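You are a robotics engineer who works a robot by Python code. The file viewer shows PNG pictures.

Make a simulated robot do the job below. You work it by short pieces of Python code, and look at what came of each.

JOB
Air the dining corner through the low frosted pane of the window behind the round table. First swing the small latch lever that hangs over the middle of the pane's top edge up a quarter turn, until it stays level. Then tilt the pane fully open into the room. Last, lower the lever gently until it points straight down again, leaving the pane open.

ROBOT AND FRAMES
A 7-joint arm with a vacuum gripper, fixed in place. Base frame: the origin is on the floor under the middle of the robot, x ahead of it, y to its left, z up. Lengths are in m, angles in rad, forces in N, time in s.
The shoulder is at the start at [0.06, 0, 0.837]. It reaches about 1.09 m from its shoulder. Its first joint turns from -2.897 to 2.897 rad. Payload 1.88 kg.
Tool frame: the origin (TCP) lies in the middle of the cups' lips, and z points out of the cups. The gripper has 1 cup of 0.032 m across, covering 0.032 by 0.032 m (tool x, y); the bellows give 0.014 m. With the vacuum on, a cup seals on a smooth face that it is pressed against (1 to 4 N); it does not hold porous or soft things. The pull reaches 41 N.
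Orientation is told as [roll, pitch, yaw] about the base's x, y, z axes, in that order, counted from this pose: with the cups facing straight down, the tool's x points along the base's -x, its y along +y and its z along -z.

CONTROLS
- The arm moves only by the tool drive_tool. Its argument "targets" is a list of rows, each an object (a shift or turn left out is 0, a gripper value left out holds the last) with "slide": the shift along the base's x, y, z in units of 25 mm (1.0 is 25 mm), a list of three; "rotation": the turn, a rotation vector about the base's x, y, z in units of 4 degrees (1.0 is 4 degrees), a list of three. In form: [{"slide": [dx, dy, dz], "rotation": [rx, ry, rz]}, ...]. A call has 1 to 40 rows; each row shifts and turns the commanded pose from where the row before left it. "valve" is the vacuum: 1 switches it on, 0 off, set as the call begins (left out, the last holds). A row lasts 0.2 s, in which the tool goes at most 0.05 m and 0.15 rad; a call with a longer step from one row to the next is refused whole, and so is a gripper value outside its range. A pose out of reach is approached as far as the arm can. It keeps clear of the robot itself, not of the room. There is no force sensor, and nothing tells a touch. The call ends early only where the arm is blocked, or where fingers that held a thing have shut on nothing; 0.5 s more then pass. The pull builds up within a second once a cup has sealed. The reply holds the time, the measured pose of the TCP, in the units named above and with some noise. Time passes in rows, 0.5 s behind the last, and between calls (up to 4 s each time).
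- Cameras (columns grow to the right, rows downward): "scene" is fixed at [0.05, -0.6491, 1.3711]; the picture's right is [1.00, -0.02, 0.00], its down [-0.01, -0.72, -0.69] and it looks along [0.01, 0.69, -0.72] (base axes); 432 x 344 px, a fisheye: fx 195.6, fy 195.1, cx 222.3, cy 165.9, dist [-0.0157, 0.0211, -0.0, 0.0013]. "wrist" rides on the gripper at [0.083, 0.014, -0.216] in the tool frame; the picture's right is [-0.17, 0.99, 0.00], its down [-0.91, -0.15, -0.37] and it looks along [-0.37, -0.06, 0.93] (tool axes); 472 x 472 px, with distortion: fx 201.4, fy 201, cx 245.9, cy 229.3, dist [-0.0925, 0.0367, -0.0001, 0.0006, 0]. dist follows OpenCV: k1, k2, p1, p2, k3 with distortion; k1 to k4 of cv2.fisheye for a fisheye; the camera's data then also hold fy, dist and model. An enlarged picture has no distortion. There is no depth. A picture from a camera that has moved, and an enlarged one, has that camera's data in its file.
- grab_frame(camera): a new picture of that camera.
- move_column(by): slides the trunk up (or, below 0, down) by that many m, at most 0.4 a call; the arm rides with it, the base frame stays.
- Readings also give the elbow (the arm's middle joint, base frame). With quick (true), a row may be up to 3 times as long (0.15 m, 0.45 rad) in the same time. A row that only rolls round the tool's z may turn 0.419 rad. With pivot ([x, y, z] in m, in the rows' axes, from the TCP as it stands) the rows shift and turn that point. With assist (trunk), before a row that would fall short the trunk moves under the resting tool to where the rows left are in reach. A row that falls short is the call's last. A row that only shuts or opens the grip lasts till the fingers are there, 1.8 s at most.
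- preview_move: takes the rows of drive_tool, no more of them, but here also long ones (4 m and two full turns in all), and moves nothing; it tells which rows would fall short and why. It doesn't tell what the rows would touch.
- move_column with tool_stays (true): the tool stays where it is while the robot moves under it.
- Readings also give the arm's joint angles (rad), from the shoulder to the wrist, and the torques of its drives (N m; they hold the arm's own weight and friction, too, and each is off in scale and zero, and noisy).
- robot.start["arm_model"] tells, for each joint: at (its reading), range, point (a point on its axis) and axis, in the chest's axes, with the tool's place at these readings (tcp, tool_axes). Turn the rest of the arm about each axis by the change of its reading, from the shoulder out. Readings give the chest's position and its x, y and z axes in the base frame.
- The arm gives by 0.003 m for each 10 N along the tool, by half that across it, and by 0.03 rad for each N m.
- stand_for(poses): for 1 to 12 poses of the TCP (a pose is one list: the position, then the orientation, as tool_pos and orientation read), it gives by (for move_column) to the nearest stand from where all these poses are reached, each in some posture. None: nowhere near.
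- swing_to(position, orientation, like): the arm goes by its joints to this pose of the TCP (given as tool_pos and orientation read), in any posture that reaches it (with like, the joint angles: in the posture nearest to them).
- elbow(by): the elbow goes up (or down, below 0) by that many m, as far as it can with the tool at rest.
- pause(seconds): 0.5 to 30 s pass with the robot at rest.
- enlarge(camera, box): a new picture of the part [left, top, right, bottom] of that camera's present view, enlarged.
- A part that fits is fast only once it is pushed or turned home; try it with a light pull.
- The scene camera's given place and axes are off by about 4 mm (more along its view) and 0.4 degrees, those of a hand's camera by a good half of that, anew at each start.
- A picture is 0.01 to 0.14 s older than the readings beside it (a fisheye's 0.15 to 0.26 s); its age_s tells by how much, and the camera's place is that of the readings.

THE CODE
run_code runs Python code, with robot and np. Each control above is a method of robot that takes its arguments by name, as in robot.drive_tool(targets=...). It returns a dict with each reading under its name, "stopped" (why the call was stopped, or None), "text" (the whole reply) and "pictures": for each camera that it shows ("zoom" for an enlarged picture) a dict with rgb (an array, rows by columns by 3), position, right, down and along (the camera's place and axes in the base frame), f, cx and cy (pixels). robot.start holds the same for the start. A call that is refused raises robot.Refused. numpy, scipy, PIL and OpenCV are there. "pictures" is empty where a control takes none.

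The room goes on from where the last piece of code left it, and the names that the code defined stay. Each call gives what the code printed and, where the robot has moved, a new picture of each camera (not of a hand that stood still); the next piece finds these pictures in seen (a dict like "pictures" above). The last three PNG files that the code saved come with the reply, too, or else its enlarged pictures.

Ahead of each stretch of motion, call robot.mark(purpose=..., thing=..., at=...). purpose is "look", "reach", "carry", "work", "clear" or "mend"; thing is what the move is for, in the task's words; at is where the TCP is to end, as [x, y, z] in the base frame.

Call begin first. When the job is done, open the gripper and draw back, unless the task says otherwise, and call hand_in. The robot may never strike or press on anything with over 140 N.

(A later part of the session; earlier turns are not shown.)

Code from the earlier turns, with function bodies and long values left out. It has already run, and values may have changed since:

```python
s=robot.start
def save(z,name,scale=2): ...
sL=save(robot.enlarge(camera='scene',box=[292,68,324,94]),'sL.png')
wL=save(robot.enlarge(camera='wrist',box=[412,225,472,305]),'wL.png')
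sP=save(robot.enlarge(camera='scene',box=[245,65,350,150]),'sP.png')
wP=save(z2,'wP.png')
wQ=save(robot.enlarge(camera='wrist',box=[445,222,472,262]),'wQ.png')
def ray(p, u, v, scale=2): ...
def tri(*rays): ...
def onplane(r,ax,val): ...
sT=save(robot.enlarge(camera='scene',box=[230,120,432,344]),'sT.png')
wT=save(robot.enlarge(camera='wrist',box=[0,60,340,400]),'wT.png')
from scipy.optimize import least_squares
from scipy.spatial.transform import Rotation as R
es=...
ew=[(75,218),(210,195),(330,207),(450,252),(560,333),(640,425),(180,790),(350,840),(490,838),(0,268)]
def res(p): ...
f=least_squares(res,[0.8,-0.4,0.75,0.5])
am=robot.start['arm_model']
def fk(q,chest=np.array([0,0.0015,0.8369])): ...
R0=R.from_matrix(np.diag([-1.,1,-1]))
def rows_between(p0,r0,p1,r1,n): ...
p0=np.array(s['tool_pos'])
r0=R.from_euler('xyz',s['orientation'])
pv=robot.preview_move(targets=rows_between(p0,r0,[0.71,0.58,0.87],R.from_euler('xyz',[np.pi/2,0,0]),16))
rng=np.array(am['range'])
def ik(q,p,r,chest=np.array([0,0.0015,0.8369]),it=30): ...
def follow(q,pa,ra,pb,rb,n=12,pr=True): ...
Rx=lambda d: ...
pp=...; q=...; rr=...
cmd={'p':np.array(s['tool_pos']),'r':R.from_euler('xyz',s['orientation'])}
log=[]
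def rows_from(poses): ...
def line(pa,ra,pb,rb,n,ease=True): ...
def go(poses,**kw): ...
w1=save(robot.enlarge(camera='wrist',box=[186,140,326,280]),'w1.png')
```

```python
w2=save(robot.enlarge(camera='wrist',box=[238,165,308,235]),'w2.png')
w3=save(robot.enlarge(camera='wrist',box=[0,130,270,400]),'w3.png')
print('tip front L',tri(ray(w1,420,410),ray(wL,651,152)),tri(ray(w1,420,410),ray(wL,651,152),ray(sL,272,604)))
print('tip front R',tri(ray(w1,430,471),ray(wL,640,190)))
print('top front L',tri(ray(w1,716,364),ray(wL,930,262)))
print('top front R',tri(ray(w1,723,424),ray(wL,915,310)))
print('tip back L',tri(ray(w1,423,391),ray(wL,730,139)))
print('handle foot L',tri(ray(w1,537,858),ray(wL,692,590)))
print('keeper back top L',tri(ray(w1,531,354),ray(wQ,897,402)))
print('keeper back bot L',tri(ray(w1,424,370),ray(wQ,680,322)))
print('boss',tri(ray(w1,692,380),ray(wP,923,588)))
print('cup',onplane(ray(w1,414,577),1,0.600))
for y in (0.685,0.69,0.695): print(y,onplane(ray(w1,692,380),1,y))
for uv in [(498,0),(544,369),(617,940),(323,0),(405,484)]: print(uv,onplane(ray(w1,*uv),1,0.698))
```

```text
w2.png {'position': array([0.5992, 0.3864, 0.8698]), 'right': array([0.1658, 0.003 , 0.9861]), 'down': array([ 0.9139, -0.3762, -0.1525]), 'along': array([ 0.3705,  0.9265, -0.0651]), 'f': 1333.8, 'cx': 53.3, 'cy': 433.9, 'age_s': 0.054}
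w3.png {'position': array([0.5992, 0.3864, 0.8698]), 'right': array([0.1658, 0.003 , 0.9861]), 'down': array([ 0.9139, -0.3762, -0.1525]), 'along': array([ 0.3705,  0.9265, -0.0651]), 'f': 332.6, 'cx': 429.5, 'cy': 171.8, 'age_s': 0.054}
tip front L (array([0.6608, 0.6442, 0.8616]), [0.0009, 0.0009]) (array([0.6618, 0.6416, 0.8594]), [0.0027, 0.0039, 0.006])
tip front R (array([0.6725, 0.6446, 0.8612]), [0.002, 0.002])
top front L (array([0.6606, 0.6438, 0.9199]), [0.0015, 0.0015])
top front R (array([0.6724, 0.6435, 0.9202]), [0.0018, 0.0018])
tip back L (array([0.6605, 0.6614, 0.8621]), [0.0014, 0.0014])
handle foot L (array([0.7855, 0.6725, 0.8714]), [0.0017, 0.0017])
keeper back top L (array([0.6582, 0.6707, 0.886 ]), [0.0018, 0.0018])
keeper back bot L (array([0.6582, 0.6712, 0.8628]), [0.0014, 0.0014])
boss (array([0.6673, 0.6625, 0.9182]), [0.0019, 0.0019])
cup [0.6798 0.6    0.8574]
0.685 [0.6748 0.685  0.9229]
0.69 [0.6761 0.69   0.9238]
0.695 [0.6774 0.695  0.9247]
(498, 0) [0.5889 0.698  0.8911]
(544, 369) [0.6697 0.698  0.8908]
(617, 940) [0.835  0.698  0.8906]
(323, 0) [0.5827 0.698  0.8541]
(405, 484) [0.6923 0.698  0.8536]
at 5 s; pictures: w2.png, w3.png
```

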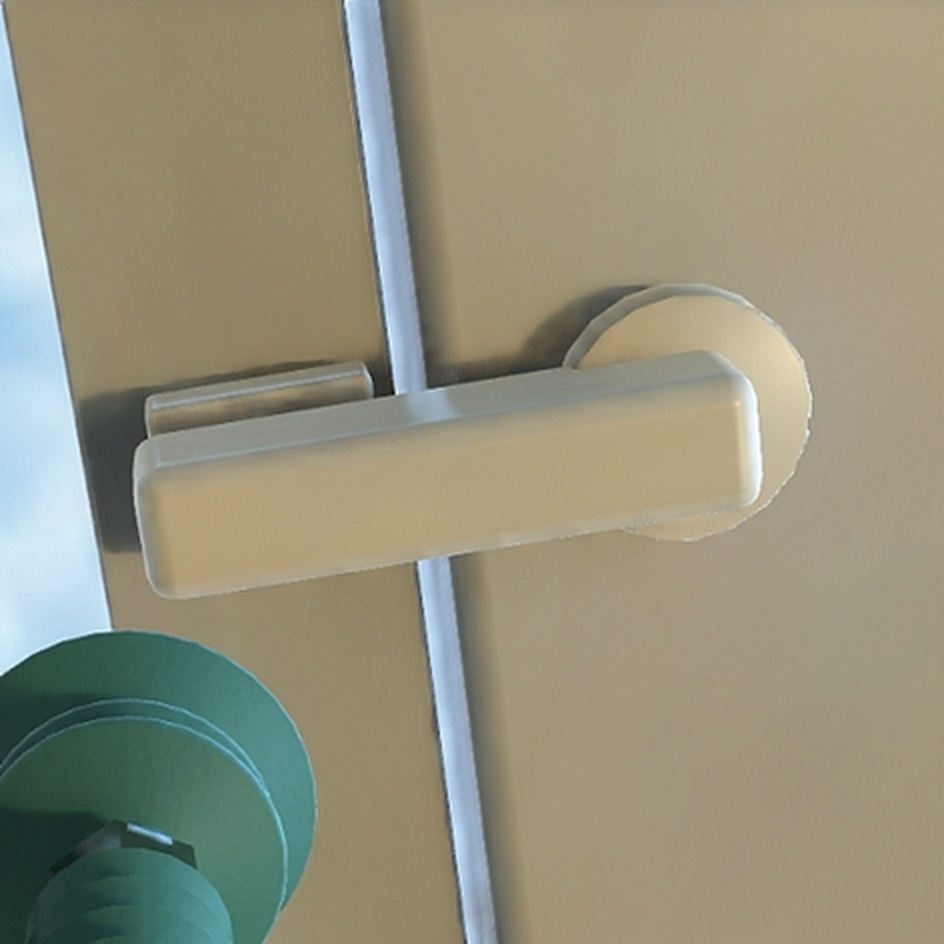

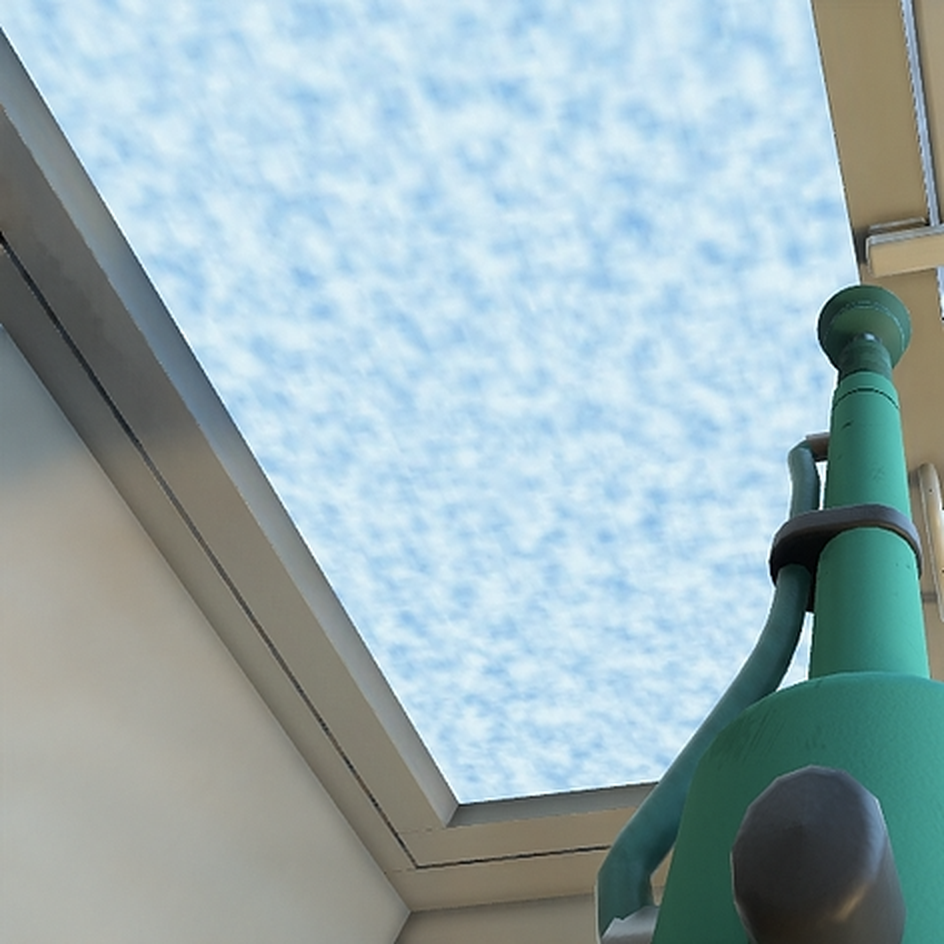

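```python
obs={
'tipFL':[('w',w2,139,474),('w',wQ,424,372),('s',sL,272,604)],
'tipFR':[('w',w2,155,600),('w',wQ,401,460),('s',sL,302,604)],
'topFL':[('w',w2,750,376),('w',wL,933,260),('s',sL,322,446)],
'topFR':[('w',w2,758,503),('w',wL,919,313),('s',sL,355,446)],
'tipBL':[('w',w2,142,440),('w',wQ,578,348),('s',sL,256,590)],
'hL':[('w',w1,537,858),('w',wL,692,590),('s',sL,572,551)],
'hR':[('w',wL,615,845),('s',sL,778,549)],
'kTL':[('w',w2,368,361),('w',wQ,897,402),('s',sL,263,513)],
'kBL':[('w',w2,146,397),('w',wQ,680,322),('s',sL,244,578)],
'boss':[('w',w2,686,418),('w',wP,921,588),('s',sL,324,440)],
'paneBL':[('s',sP,27,628),('w',wP,581,111)],
'paneBR':[('s',sP,584,621),('w',wP,529,671),('w',w3,416,867)],
'paneTR':[('s',sP,749,306),('w',wP,783,908)],
'inBL':[('s',sP,56,601),('w',wP,602,142)],
'inBR':[('s',sP,570,596),('w',wP,544,661),('w',w3,447,827)],
'inTR':[('s',sP,699,339),('w',wP,759,852)],
'glBL':[('s',sP,58,597),('w',wP,615,141)],
'glBR':[('s',sP,566,592),('w',wP,556,663),('w',w3,459,803)],
'glTR':[('s',sP,691,340),('w',wP,762,841)],
'sillBR':[('s',sP,613,637),('w',wP,517,686),('w',w3,411,912)],
'sillFR':[('s',sP,697,740),('w',wP,377,706)],
}
obs.pop('glTR'); obs.pop('glBL')
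known=[('s',sL,494,364,np.array(s['tool_pos'])),('w',w1,414,577,np.array(log[0]['tool_pos'])),('w',wT,686,459,np.array(s['tool_pos']))]
def camfix(p,e):
    M=np.array([p['right'],p['down'],p['along']]).T
    return np.array(p['position'])+M@e[:3], M@R.from_rotvec(e[3:6]).as_matrix()
def proj(p,e,X,scale=2):
    o,M=camfix(p,e); c=M.T@(np.array(X)-o)
    return (np.array([c[0]/c[2]*p['f']+p['cx'],c[1]/c[2]*p['f']+p['cy']])+0.5)*scale-0.5
def BA(pr=True):
    names=list(obs)
    x0=np.r_[np.zeros(12),np.concatenate([tri(*[ray(c,u,v) for _,c,u,v in obs[n]])[0] for n in names])]
    def res(x):
        E={'w':x[:6],'s':x[6:12]}
        r=[x[:3]/0.0025,x[3:6]/0.004,x[6:9]/0.005,x[9:12]/0.007]
        for i,n in enumerate(names):
            for k,c,u,v in obs[n]:
                r.append((proj(c,E[k],x[12+3*i:15+3*i])-[u,v])/np.hypot(1.5,2*c['f']*0.002))
        for k,c,u,v,X in known: r.append((proj(c,E[k],X)-[u,v])/np.hypot(1.5,2*c['f']*0.002))
        return np.concatenate(r)
    f=least_squares(res,x0,x_scale=0.01,loss='soft_l1')
    C=np.sqrt(np.diag(np.linalg.inv(f.jac.T@f.jac)))
    print('cost',f.cost,f.x[:12].round(4))
    PT={n:f.x[12+3*i:15+3*i] for i,n in enumerate(names)}
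    if pr:
        for i,n in enumerate(names):print(n,PT[n].round(4),C[12+3*i:15+3*i].round(4))
    return {'w':f.x[:6],'s':f.x[6:12]},PT
E,PT=BA()
```

```text
cost 5.047856466630598 [-0.0024  0.0017  0.0001 -0.0007 -0.0016  0.0018 -0.0001 -0.0005  0.0026
  0.005  -0.0013  0.0004]
tipFL [0.663  0.6433 0.8588] [0.001  0.0025 0.0008]
tipFR [0.676  0.6443 0.8582] [0.0011 0.0025 0.0008]
topFL [0.6629 0.6427 0.9185] [0.0009 0.002  0.0009]
topFR [0.6758 0.6434 0.9184] [0.001  0.002  0.0009]
tipBL [0.6634 0.6605 0.859 ] [0.001  0.0025 0.0009]
hL [0.7899 0.6733 0.8682] [0.0017 0.0026 0.001 ]
hR [0.8753 0.6755 0.8664] [0.0061 0.0069 0.0051]
kTL [0.661  0.6696 0.8839] [0.001  0.0023 0.0009]
kBL [0.6612 0.6706 0.8599] [0.001  0.0026 0.0009]
boss [0.6707 0.6612 0.9152] [0.001  0.0022 0.0009]
paneBL [0.2907 0.6704 0.4821] [0.0025 0.0076 0.0088]
paneBR [1.0477 0.6733 0.4804] [0.0084 0.0064 0.0074]
paneTR [1.0425 0.6691 0.8885] [0.0093 0.0084 0.0059]
inBL [0.3266 0.6686 0.5236] [0.0025 0.0077 0.0088]
inBR [1.0021 0.6667 0.5256] [0.0085 0.0067 0.0073]
inTR [1.0081 0.6718 0.8529] [0.0084 0.0081 0.006 ]
glBR [1.0139 0.6908 0.515 ] [0.0079 0.0067 0.007 ]
sillBR [1.0991 0.6753 0.4525] [0.0081 0.0059 0.0071]
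sillFR [1.0998 0.4531 0.4539] [0.0086 0.0066 0.0088]
at 5 s; pictures: none, as the robot has not moved
```

```python
PIV=np.array([0.6695,0.655,0.914])
def lev(phi,side=-1,r=0.044,off=0.0225,y=0.655):
    a=np.radians(phi);u=np.array([-np.sin(a),0,-np.cos(a)]);t=np.array([-np.cos(a),0,np.sin(a)])
    p=PIV+r*u+side*off*t;p[1]=y;return p
a=lev(0,off=0.028)
robot.mark(purpose='reach',thing='latch lever',at=lev(5).tolist())
path=[([0.688,0.610,0.862],Rx(90)),([0.696,0.625,0.868],Rx(90)),([a[0],0.640,a[2]],Rx(90)),([a[0],0.651,a[2]],Rx(90)),(lev(0,off=0.026),Rx(90)),(lev(0),Rx(90)),(lev(2.5),Rx(90)),(lev(5),Rx(90))]
o=go(path)
w4=save(robot.enlarge(camera='wrist',box=[215,160,325,270]),'w4.png')
s4=save(robot.enlarge(camera='scene',box=[288,70,328,102]),'s4.png')
```

```text
time: 7.0
tool_pos: [0.688, 0.6544, 0.8688]
orientation: [1.569, 0.0, 0.0]
joint angles: [-0.506, 0.862, 0.387, 0.737, 1.424, 1.311, -0.836]
joint torques: [-1.31, -40.57, -14.74, -13.01, 0.44, 0.87, -0.01]
elbow: [0.3661, 0.1739, 0.9912]
joints allow a turn about the tool's z of: [3.84, -2.443]
trunk travel left (down, up): [-0.28, 0.31]
chest position: [0.0018, 0.0018, 0.8363]
chest axes: [[1.0, 0.0, -0.001], [0.0, 1.0, -0.0011], [0.001, 0.0011, 1.0]]
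stopped None cmd [0.6881 0.655  0.8682] [1.571 0.    0.   ]
w4.png {'position': array([0.6049, 0.4397, 0.8829]), 'right': array([0.1662, 0.0025, 0.9861]), 'down': array([ 0.9142, -0.3752, -0.1531]), 'along': array([ 0.3696,  0.927 , -0.0647]), 'f': 845.3, 'cx': 131.9, 'cy': 297.9, 'age_s': 0.03}
s4.png {'position': array([ 0.05  , -0.6491,  1.3711]), 'right': array([ 0.9998, -0.0185,  0.    ]), 'down': array([-0.0134, -0.7219, -0.6919]), 'along': array([ 0.0128,  0.6918, -0.722 ]), 'f': 1433.3, 'cx': -521.2, 'cy': 903.7, 'age_s': 0.194}
at 7 s; pictures: scene, wrist, w4.png, s4.png
```

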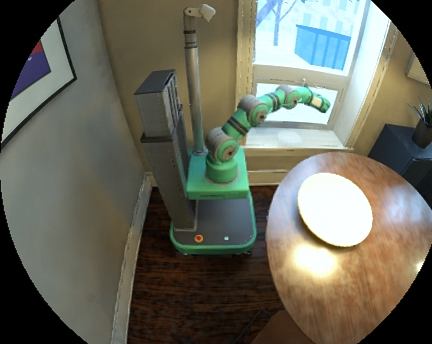

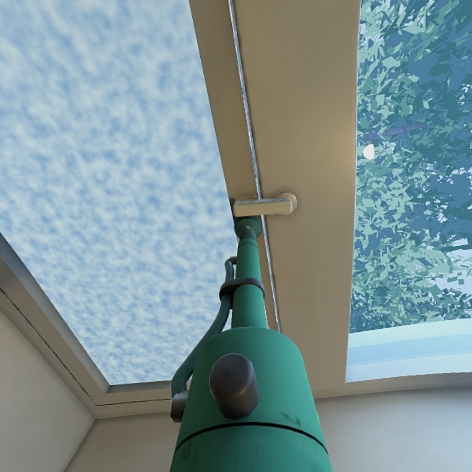

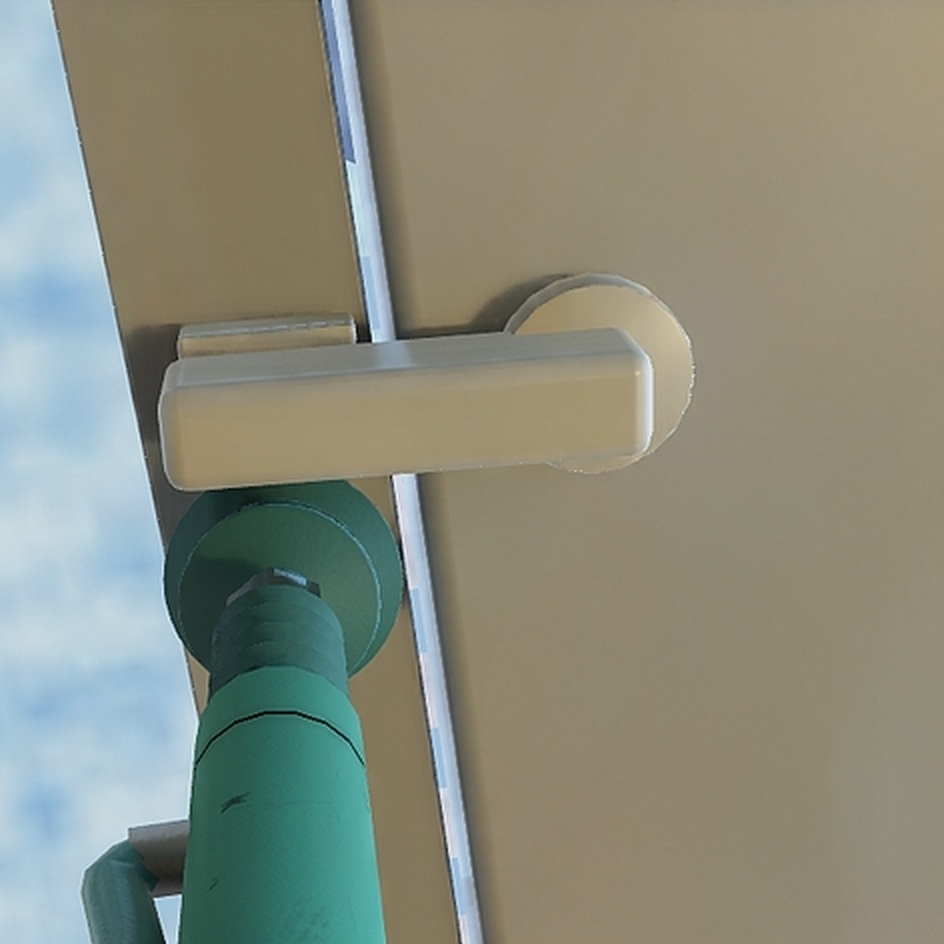

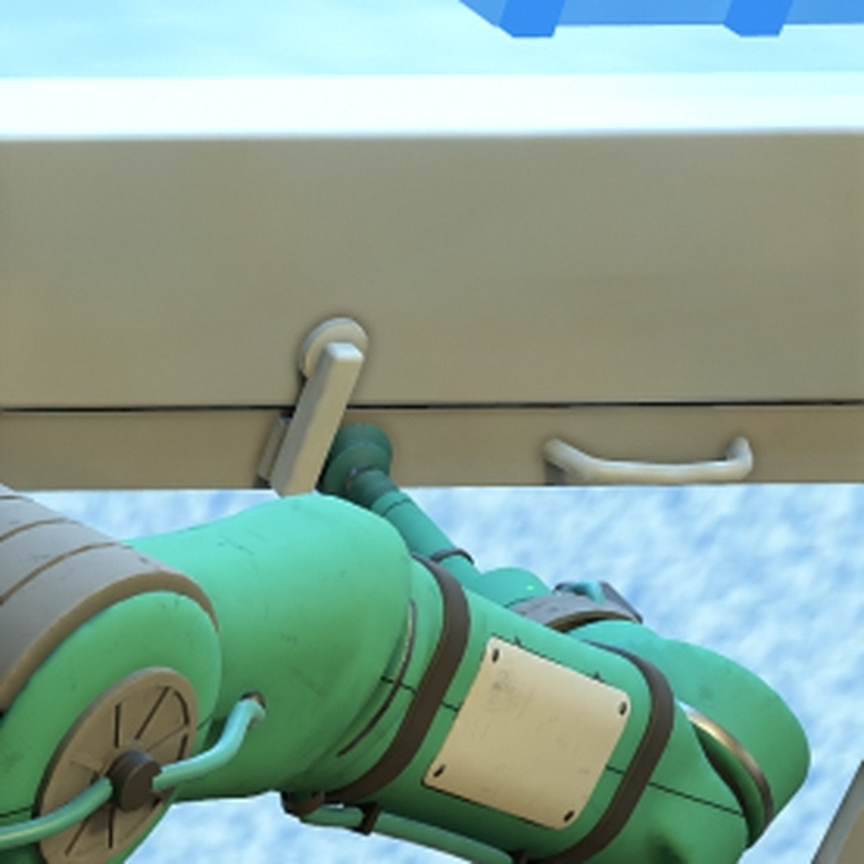

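```python
def rayc(p,u,v,k='w',scale=2):
    o,M=camfix(p,E[k]);u=(u+0.5)/scale-0.5; v=(v+0.5)/scale-0.5
    d=M@np.array([(u-p['cx'])/p['f'],(v-p['cy'])/p['f'],1]);return o,d/np.linalg.norm(d)
def levang(p,top,tip,k='w',y=0.6435):
    a=onplane(rayc(p,*top,k),1,y);b=onplane(rayc(p,*tip,k),1,y);d=b-a
    return round(np.degrees(np.arctan2(-d[0],-d[2])),1),a,b
print(levang(w4,(635,458),(185,491)))
robot.mark(purpose='work',thing='latch lever',at=lev(90).tolist())
o=go([(lev(8),Rx(90)),(lev(12),Rx(90))])
w5=save(robot.enlarge(camera='wrist',box=[215,160,325,270]),'w5.png')
```

```text
(np.float64(5.2), array([0.677 , 0.6435, 0.9149]), array([0.6718, 0.6435, 0.8581]))
time: 7.7
tool_pos: [0.6824, 0.6536, 0.8666]
orientation: [1.569, 0.0, 0.0]
joint angles: [-0.51, 0.845, 0.403, 0.754, 1.433, 1.311, -0.853]
joint torques: [-0.92, -40.79, -14.93, -12.54, 0.39, 0.82, 0.04]
elbow: [0.3655, 0.1671, 0.9945]
joints allow a turn about the tool's z of: [3.84, -2.443]
trunk travel left (down, up): [-0.28, 0.31]
chest position: [0.0017, 0.0018, 0.8363]
chest axes: [[1.0, 0.0, -0.001], [0.0, 1.0, -0.0011], [0.001, 0.0011, 1.0]]
stopped None cmd [0.6824 0.655  0.8663] [1.571 0.    0.   ]
w5.png {'position': array([0.6   , 0.4404, 0.882 ]), 'right': array([0.1669, 0.0022, 0.986 ]), 'down': array([ 0.9146, -0.3739, -0.154 ]), 'along': array([ 0.3683,  0.9275, -0.0643]), 'f': 845.3, 'cx': 131.9, 'cy': 297.9, 'age_s': 0.027}
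at 8 s; pictures: scene, wrist, w5.png
```

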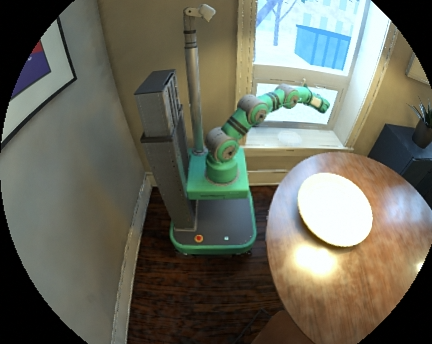

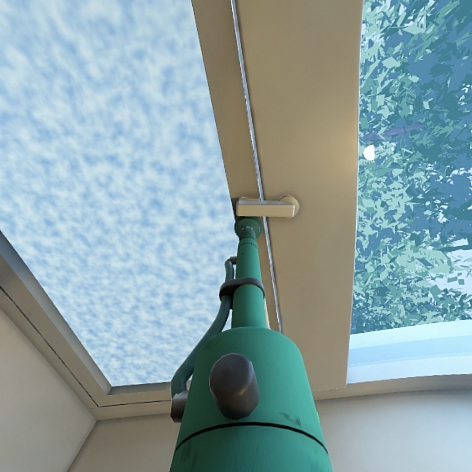

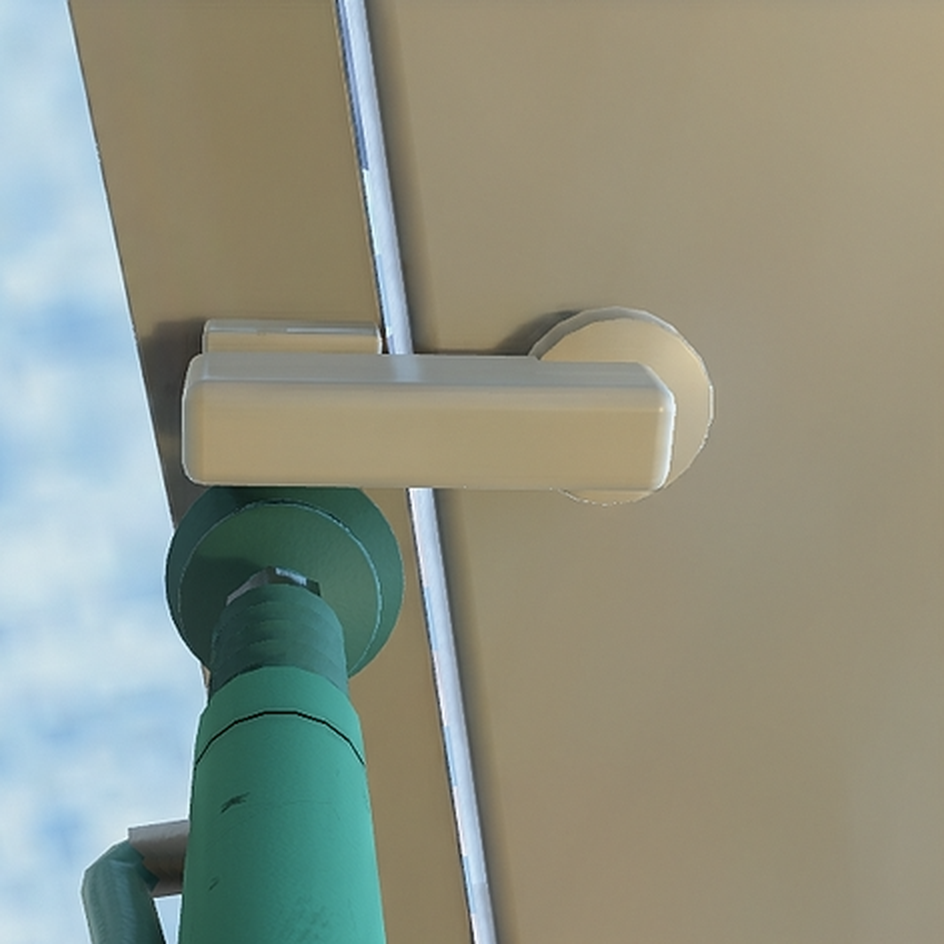

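```python
print(levang(w5,(650,491),(200,485)))
ts=np.linspace(0,1,11)[1:]; ts=0.5*ts+0.5*ts*ts*(3-2*ts)
o=go([(lev(12+78*t),Rx(90)) for t in ts])
w6=save(robot.enlarge(camera='wrist',box=[205,170,315,280]),'w6.png')
s6=save(robot.enlarge(camera='scene',box=[284,68,324,100]),'s6.png')
```

```text
(np.float64(10.5), array([0.6762, 0.6435, 0.9155]), array([0.6658, 0.6435, 0.8594]))
time: 10.0
tool_pos: [0.6259, 0.6552, 0.8918]
orientation: [1.569, 0.0, 0.0]
joint angles: [-0.553, 0.616, 0.517, 0.948, 1.503, 1.29, -0.941]
joint torques: [-0.55, -37.45, -15.2, -13.15, 0.62, 0.98, 0.06]
elbow: [0.3232, 0.1659, 1.0494]
joints allow a turn about the tool's z of: [4.014, -2.443]
trunk travel left (down, up): [-0.28, 0.31]
chest position: [0.0016, 0.0018, 0.8363]
chest axes: [[1.0, 0.0, -0.0008], [0.0, 1.0, -0.0011], [0.0008, 0.0011, 1.0]]
stopped None cmd [0.6255 0.655  0.8915] [1.571 0.    0.   ]
w6.png {'position': array([0.5426, 0.4412, 0.9075]), 'right': array([0.166 , 0.0023, 0.9861]), 'down': array([ 0.9146, -0.3743, -0.1531]), 'along': array([ 0.3688,  0.9273, -0.0643]), 'f': 848.6, 'cx': 175.0, 'cy': 254.5, 'age_s': 0.051}
s6.png {'position': array([ 0.05  , -0.6491,  1.3711]), 'right': array([ 0.9998, -0.0185,  0.    ]), 'down': array([-0.0134, -0.7219, -0.6919]), 'along': array([ 0.0128,  0.6918, -0.722 ]), 'f': 1461.8, 'cx': -498.1, 'cy': 931.2, 'age_s': 0.216}
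at 10 s; pictures: scene, wrist, w6.png, s6.png
```

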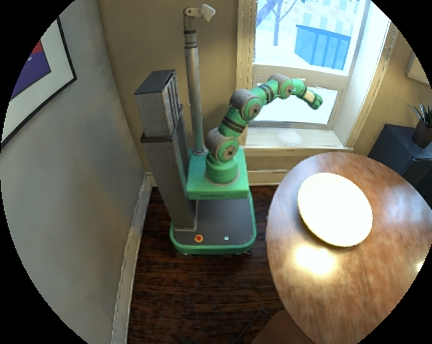

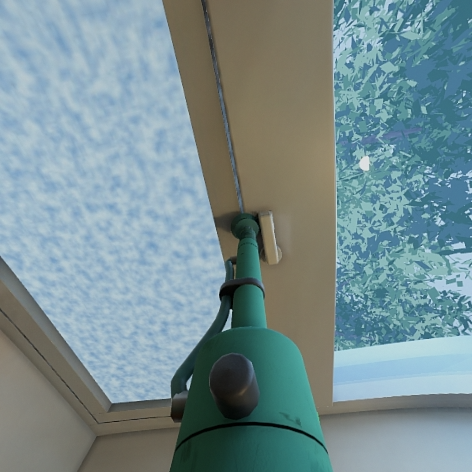

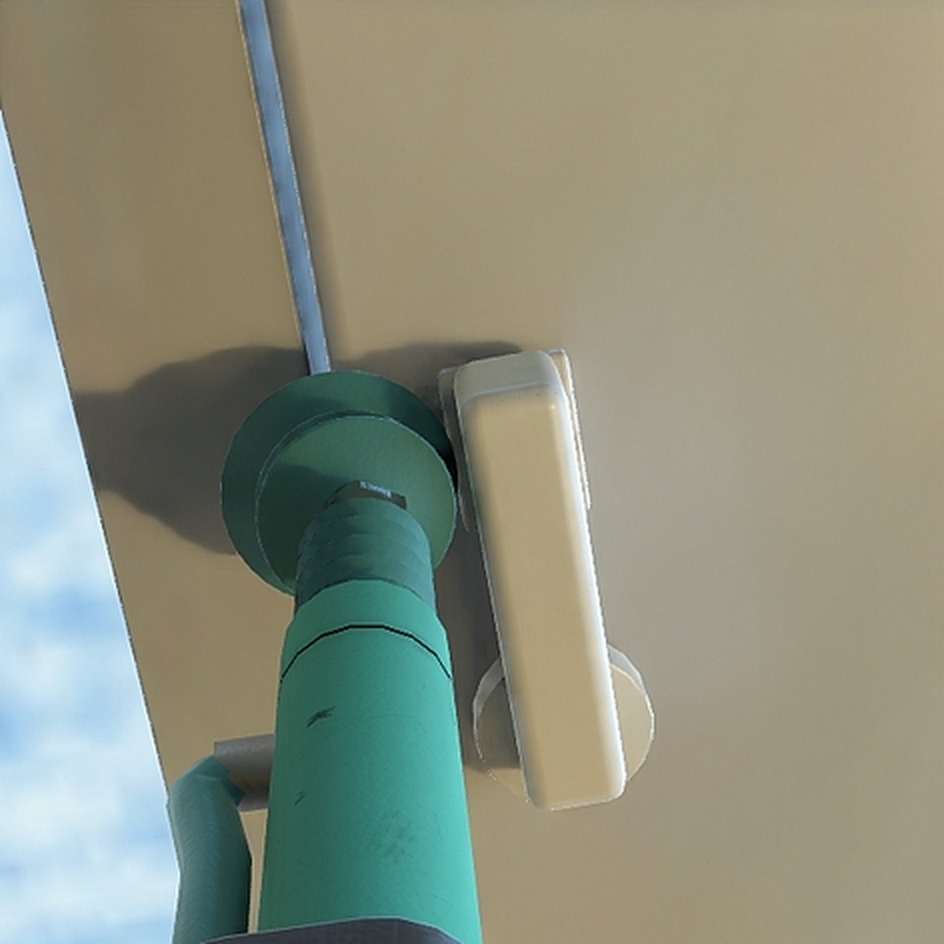

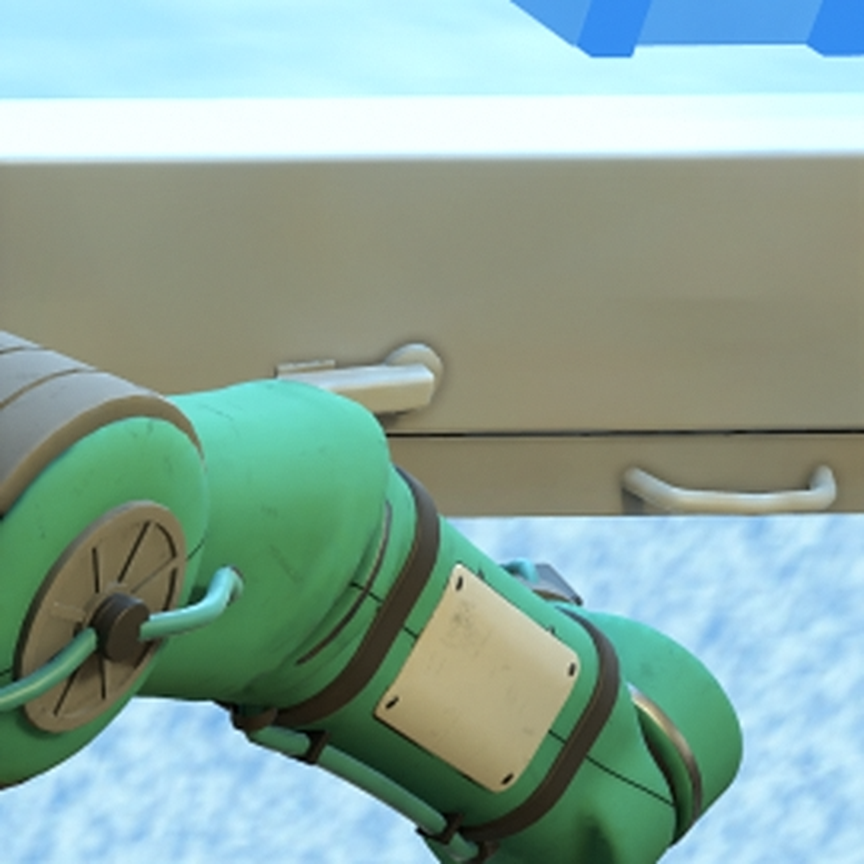

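```python
print(levang(w6,(526,790),(460,410)),levang(w6,(626,780),(568,400)))
w7=save(robot.enlarge(camera='wrist',box=[70,370,150,450]),'w7.png')
s7=save(robot.enlarge(camera='scene',box=[310,105,345,135]),'s7.png')
print(onplane(rayc(w6,307,372),1,0.671),onplane(rayc(w6,72,392),1,0.671))
```

```text
(np.float64(89.0), array([0.6698, 0.6435, 0.9073]), array([0.6136, 0.6435, 0.9063])) (np.float64(88.8), array([0.6705, 0.6435, 0.9211]), array([0.6145, 0.6435, 0.9199]))
w7.png {'position': array([0.5426, 0.4412, 0.9075]), 'right': array([0.166 , 0.0023, 0.9861]), 'down': array([ 0.9146, -0.3743, -0.1531]), 'along': array([ 0.3688,  0.9273, -0.0643]), 'f': 1107.6, 'cx': 1028.3, 'cy': -815.8, 'age_s': 0.051}
s7.png {'position': array([ 0.05  , -0.6491,  1.3711]), 'right': array([ 0.9998, -0.0185,  0.    ]), 'down': array([-0.0134, -0.7219, -0.6919]), 'along': array([ 0.0128,  0.6918, -0.722 ]), 'f': 1596.0, 'cx': -777.6, 'cy': 654.1, 'age_s': 0.216}
[0.6138 0.671  0.8859] [0.6111 0.671  0.8524]
at 10 s; pictures: w7.png, s7.png
```

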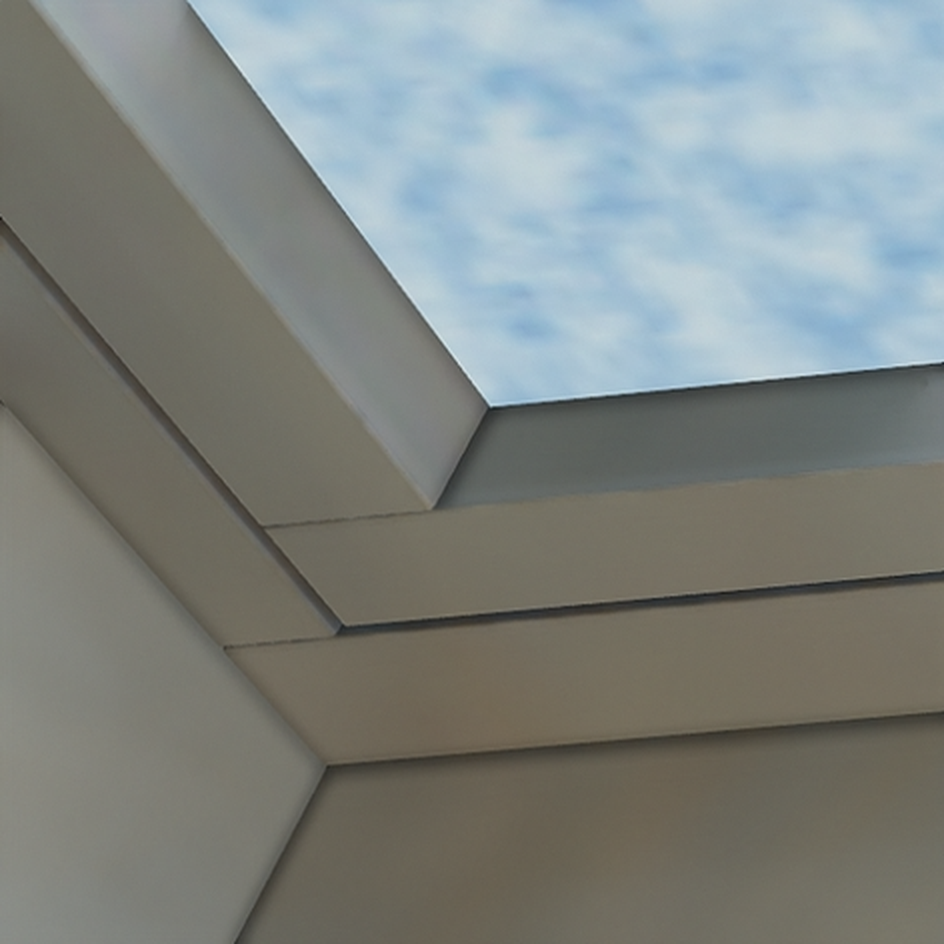

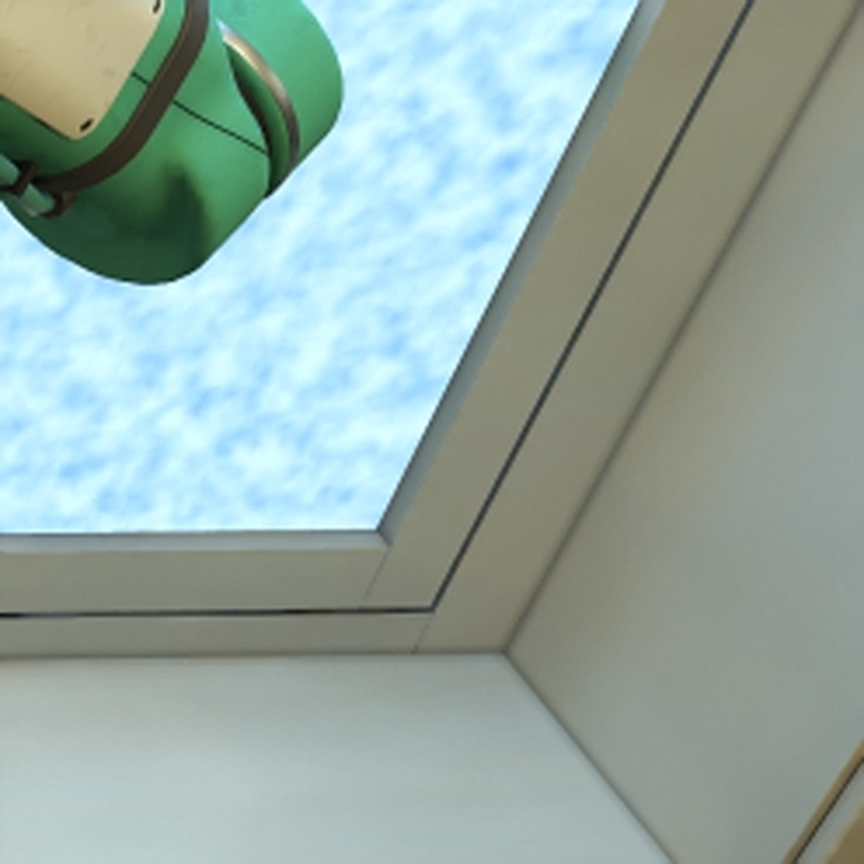

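```python
for cam,k,a,b,c in ((w7,'w',(433,510),(490,407),(345,626)),(s7,'s',(388,544),(378,529),(432,607)),(wP,'w',(544,661),(556,663),(529,671)),(wP,'w',(602,142),(615,141),(581,111))):
    A=onplane(rayc(cam,*a,k),1,0.671)
    print(A,tri((A,np.array([0,1.,0])),rayc(cam,*b,k)),onplane(rayc(cam,*c,k),1,0.671))
H=np.array([0.60,0.671,0.482])
def pane(th,d=0.0,h=0.338,yg=0.684):
    return H+Rx(th).apply([0,yg-H[1]+d,h]),Rx(90+th)
pv=robot.preview_move(targets=rows_from([pane(t) for t in range(0,50,3)]));print(pv['text'])
```

```text
[1.0063 0.671  0.5206] (array([1.0064, 0.6866, 0.5207]), [0.0001, 0.0001]) [1.0406 0.671  0.4865]
[1.009  0.671  0.5194] (array([1.0092, 0.6834, 0.5196]), [0.0003, 0.0003]) [1.0466 0.671  0.4834]
[1.0064 0.671  0.5168] (array([1.0084, 0.6865, 0.5184]), [0.0025, 0.0025]) [1.0456 0.671  0.4863]
[0.327  0.671  0.5201] (array([0.3277, 0.6849, 0.5201]), [0.0007, 0.0007]) [0.2906 0.671  0.4812]
every row is in reach
at 10 s; pictures: scene, wrist
```

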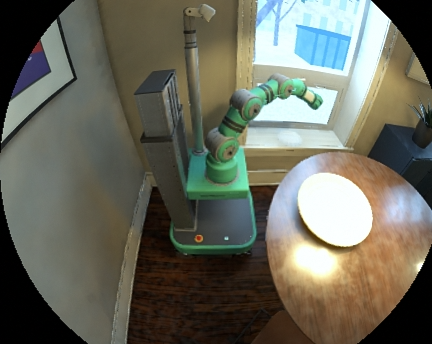

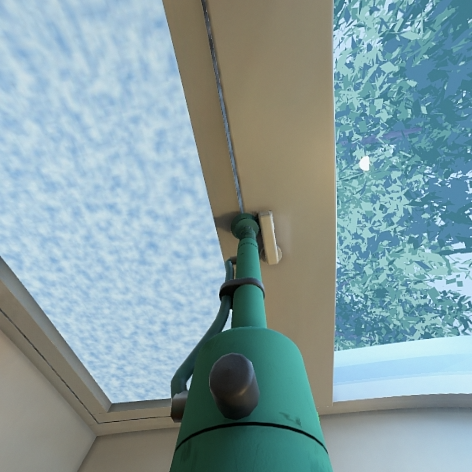

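```python
H=np.array([0.6255,0.673,0.483])
def pane(th,d=0.0,h=0.339,yg=0.685):
    return H+Rx(th).apply([0,yg-H[1]+d,h]),Rx(90+th)
robot.mark(purpose='reach',thing='frosted pane',at=pane(0,0.005)[0].tolist())
x=0.6255
o=go([([x,y,z],Rx(90)) for y,z in [(0.655,0.882),(0.655,0.862),(0.657,0.840),(0.665,0.826),(0.675,0.822),(0.682,0.822),(0.687,0.822),(0.690,0.822),(0.690,0.822)]],valve=1)
w8=save(robot.enlarge(camera='wrist',box=[205,160,355,310]),'w8.png')
s8=save(robot.enlarge(camera='scene',box=[284,68,324,100]),'s8.png')
```

```text
time: 11.9
tool_pos: [0.6246, 0.6857, 0.8224]
orientation: [1.568, 0.001, -0.001]
joint angles: [-0.595, 0.757, 0.524, 0.866, 1.566, 1.271, -1.014]
joint torques: [-28.36, -41.67, -18.7, -20.19, 1.4, 0.53, 0.05]
elbow: [0.3413, 0.1899, 1.0018]
joints allow a turn about the tool's z of: [4.014, -2.269]
trunk travel left (down, up): [-0.28, 0.31]
chest position: [-0.0, -0.0004, 0.8357]
chest axes: [[1.0, -0.0002, -0.0006], [0.0002, 1.0, 0.0008], [0.0006, -0.0008, 1.0]]
stopped None cmd [0.6255 0.69   0.822 ] [1.571 0.    0.   ]
w8.png {'position': array([0.5406, 0.473 , 0.8387]), 'right': array([0.1663, 0.0032, 0.9861]), 'down': array([ 0.9144, -0.3749, -0.1529]), 'along': array([ 0.3692,  0.927 , -0.0653]), 'f': 610.6, 'cx': 127.6, 'cy': 217.6, 'age_s': 0.044}
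s8.png {'position': array([ 0.05  , -0.6491,  1.3711]), 'right': array([ 0.9998, -0.0185,  0.    ]), 'down': array([-0.0134, -0.7219, -0.6919]), 'along': array([ 0.0128,  0.6918, -0.722 ]), 'f': 1461.8, 'cx': -498.1, 'cy': 931.2, 'age_s': 0.208}
at 12 s; pictures: scene, wrist, w8.png, s8.png
```

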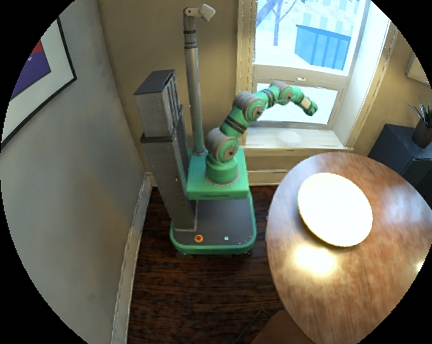

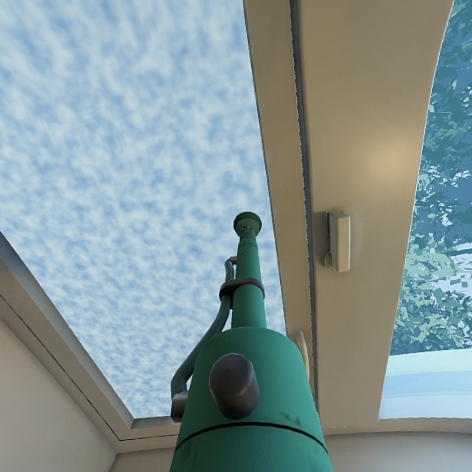

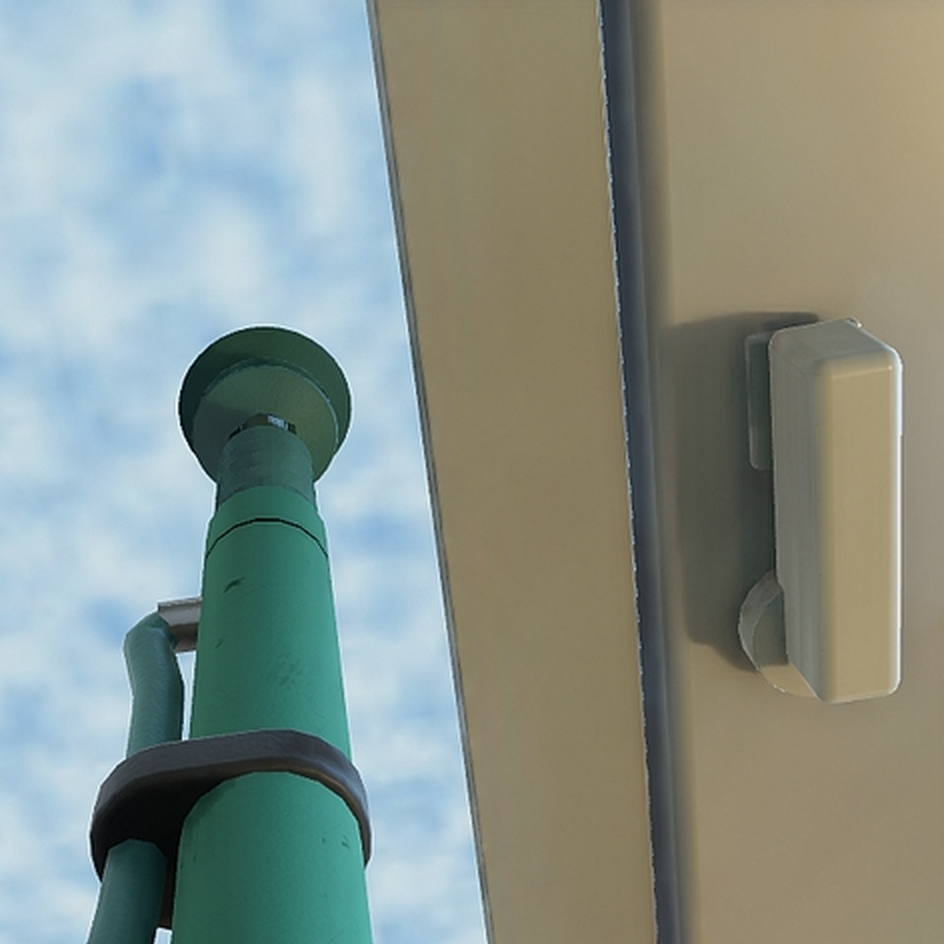

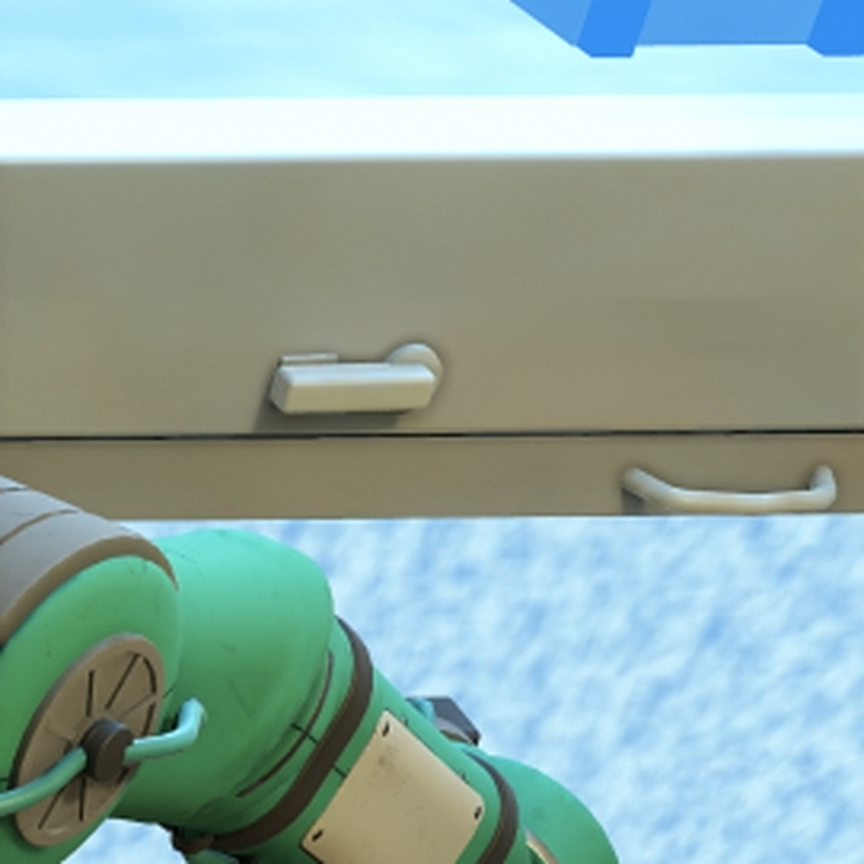

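```python
print(levang(s8,(420,410),(290,414),'s'))
robot.mark(purpose='work',thing='frosted pane',at=pane(10)[0].tolist())
o=go([pane(t) for t in (0,0.4,1.2,2.4,4,5.7,7.4,9,10)])
w9=save(robot.enlarge(camera='wrist',box=[150,150,472,472]),'w9.png')
s9=save(robot.enlarge(camera='scene',box=[245,65,350,150]),'s9.png')
```

```text
(np.float64(88.7), array([0.6713, 0.6435, 0.9079]), array([0.6164, 0.6435, 0.9067]))
time: 14.1
tool_pos: [0.6231, 0.6318, 0.8214]
orientation: [1.738, -0.002, 0.003]
joint angles: [-0.529, 0.723, 0.644, 0.897, 1.597, 1.538, -1.26]
joint torques: [-17.26, -45.4, -19.42, -18.78, 0.96, 1.52, 0.04]
elbow: [0.3479, 0.1666, 0.9883]
joints allow a turn about the tool's z of: [4.363, -1.92]
trunk travel left (down, up): [-0.28, 0.31]
chest position: [0.0018, 0.0001, 0.8352]
chest axes: [[1.0, 0.0001, -0.001], [-0.0001, 1.0, -0.0005], [0.001, 0.0005, 1.0]]
stopped None cmd [0.6255 0.626  0.8189] [1.745 0.    0.   ]
w9.png {'position': array([0.5406, 0.4178, 0.8002]), 'right': array([ 0.1638, -0.1617,  0.9731]), 'down': array([ 0.9165, -0.3399, -0.2108]), 'along': array([0.3648, 0.9265, 0.0926]), 'f': 279.7, 'cx': 140.2, 'cy': 116.4, 'age_s': 0.035}
s9.png {'position': array([ 0.05  , -0.6491,  1.3711]), 'right': array([ 0.9998, -0.0185,  0.    ]), 'down': array([-0.0134, -0.7219, -0.6919]), 'along': array([ 0.0128,  0.6918, -0.722 ]), 'f': 579.6, 'cx': -68.0, 'cy': 437.5, 'age_s': 0.199}
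at 14 s; pictures: scene, wrist, w9.png, s9.png
```

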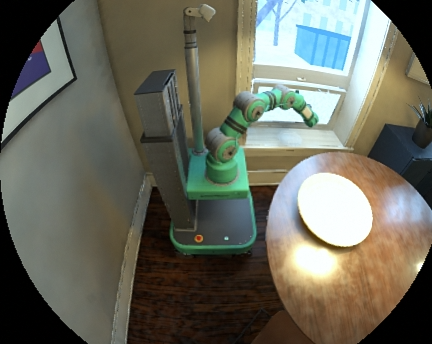

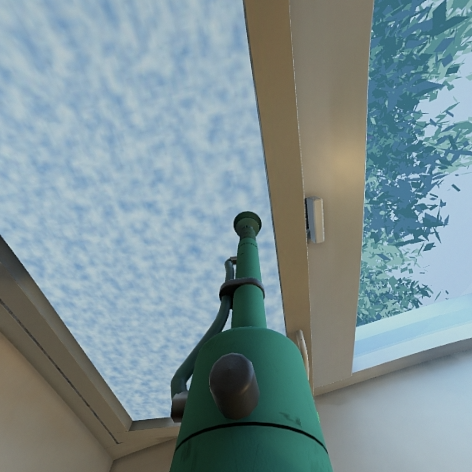

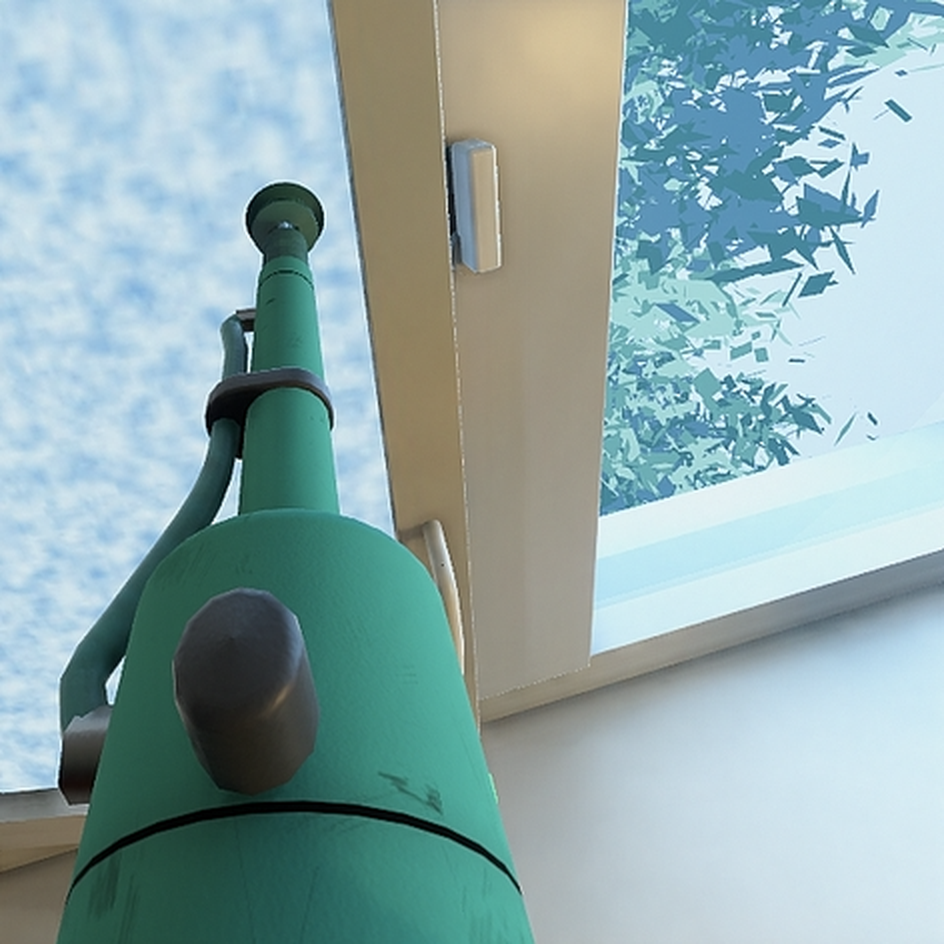

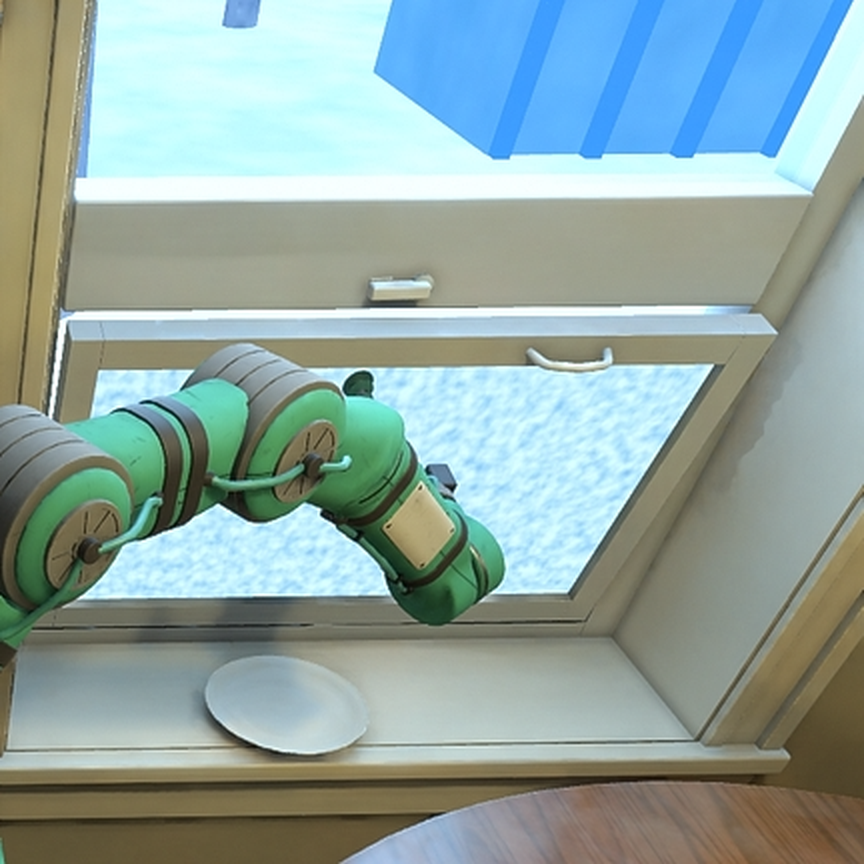

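```python
g=robot.grab_frame(camera='wrist');print(g['text'],{k:v for k,v in g['pictures']['wrist'].items() if k!='rgb'})
for o in log:
    P,A,T,Rm=fk(o['joint angles'],np.zeros(3)); C=np.array(o['chest axes']).T
    print(o['time'],(C@T+o['chest position']).round(4),o['tool_pos'],o['joint torques'])
o=robot.pause(seconds=0.5);print(o['text'])
s10=save(robot.enlarge(camera='scene',box=[305,75,360,135]),'s10.png')
s11=save(robot.enlarge(camera='scene',box=[238,72,288,132]),'s11.png')
```

```text
taken {'position': array([0.5406, 0.4178, 0.8002]), 'right': array([ 0.1638, -0.1617,  0.9731]), 'down': array([ 0.9165, -0.3399, -0.2108]), 'along': array([0.3648, 0.9265, 0.0926]), 'f': 201.4, 'cx': 245.9, 'cy': 229.3, 'fy': 201.0, 'dist': array([-0.0925,  0.0367, -0.0001,  0.0006,  0.    ]), 'model': 'radial', 'age_s': 0.035}
5.1 [0.6836 0.6    0.8564] [0.6813, 0.6, 0.8548] [-0.42, -39.18, -14.79, -12.9, 0.58, 0.65, 0.08]
7.0 [0.6888 0.6549 0.8721] [0.688, 0.6544, 0.8688] [-1.31, -40.57, -14.74, -13.01, 0.44, 0.87, -0.01]
7.7 [0.6836 0.6554 0.8688] [0.6824, 0.6536, 0.8666] [-0.92, -40.79, -14.93, -12.54, 0.39, 0.82, 0.04]
10.0 [0.6264 0.6561 0.8936] [0.6259, 0.6552, 0.8918] [-0.55, -37.45, -15.2, -13.15, 0.62, 0.98, 0.06]
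11.9 [0.6226 0.686  0.823 ] [0.6246, 0.6857, 0.8224] [-28.36, -41.67, -18.7, -20.19, 1.4, 0.53, 0.05]
14.1 [0.6237 0.631  0.8214] [0.6231, 0.6318, 0.8214] [-17.26, -45.4, -19.42, -18.78, 0.96, 1.52, 0.04]
time: 14.6
tool_pos: [0.6231, 0.6317, 0.8214]
orientation: [1.738, -0.002, 0.003]
joint angles: [-0.527, 0.723, 0.644, 0.897, 1.597, 1.539, -1.26]
joint torques: [-17.3, -45.26, -19.25, -19.03, 1.03, 1.62, -0.03]
elbow: [0.3446, 0.1695, 0.9875]
trunk travel left (down, up): [-0.28, 0.31]
chest position: [0.0018, 0.0001, 0.8352]
chest axes: [[1.0, 0.0001, -0.001], [-0.0001, 1.0, -0.0005], [0.001, 0.0005, 1.0]]
s10.png {'position': array([ 0.05  , -0.6491,  1.3711]), 'right': array([ 0.9998, -0.0185,  0.    ]), 'down': array([-0.0134, -0.7219, -0.6919]), 'along': array([ 0.0128,  0.6918, -0.722 ]), 'f': 894.1, 'cx': -407.0, 'cy': 569.8, 'age_s': 0.207}
s11.png {'position': array([ 0.05  , -0.6491,  1.3711]), 'right': array([ 0.9998, -0.0185,  0.    ]), 'down': array([-0.0134, -0.7219, -0.6919]), 'along': array([ 0.0128,  0.6918, -0.722 ]), 'f': 1163.3, 'cx': -53.4, 'cy': 636.4, 'age_s': 0.207}
at 15 s; pictures: scene, wrist, s10.png, s11.png
```

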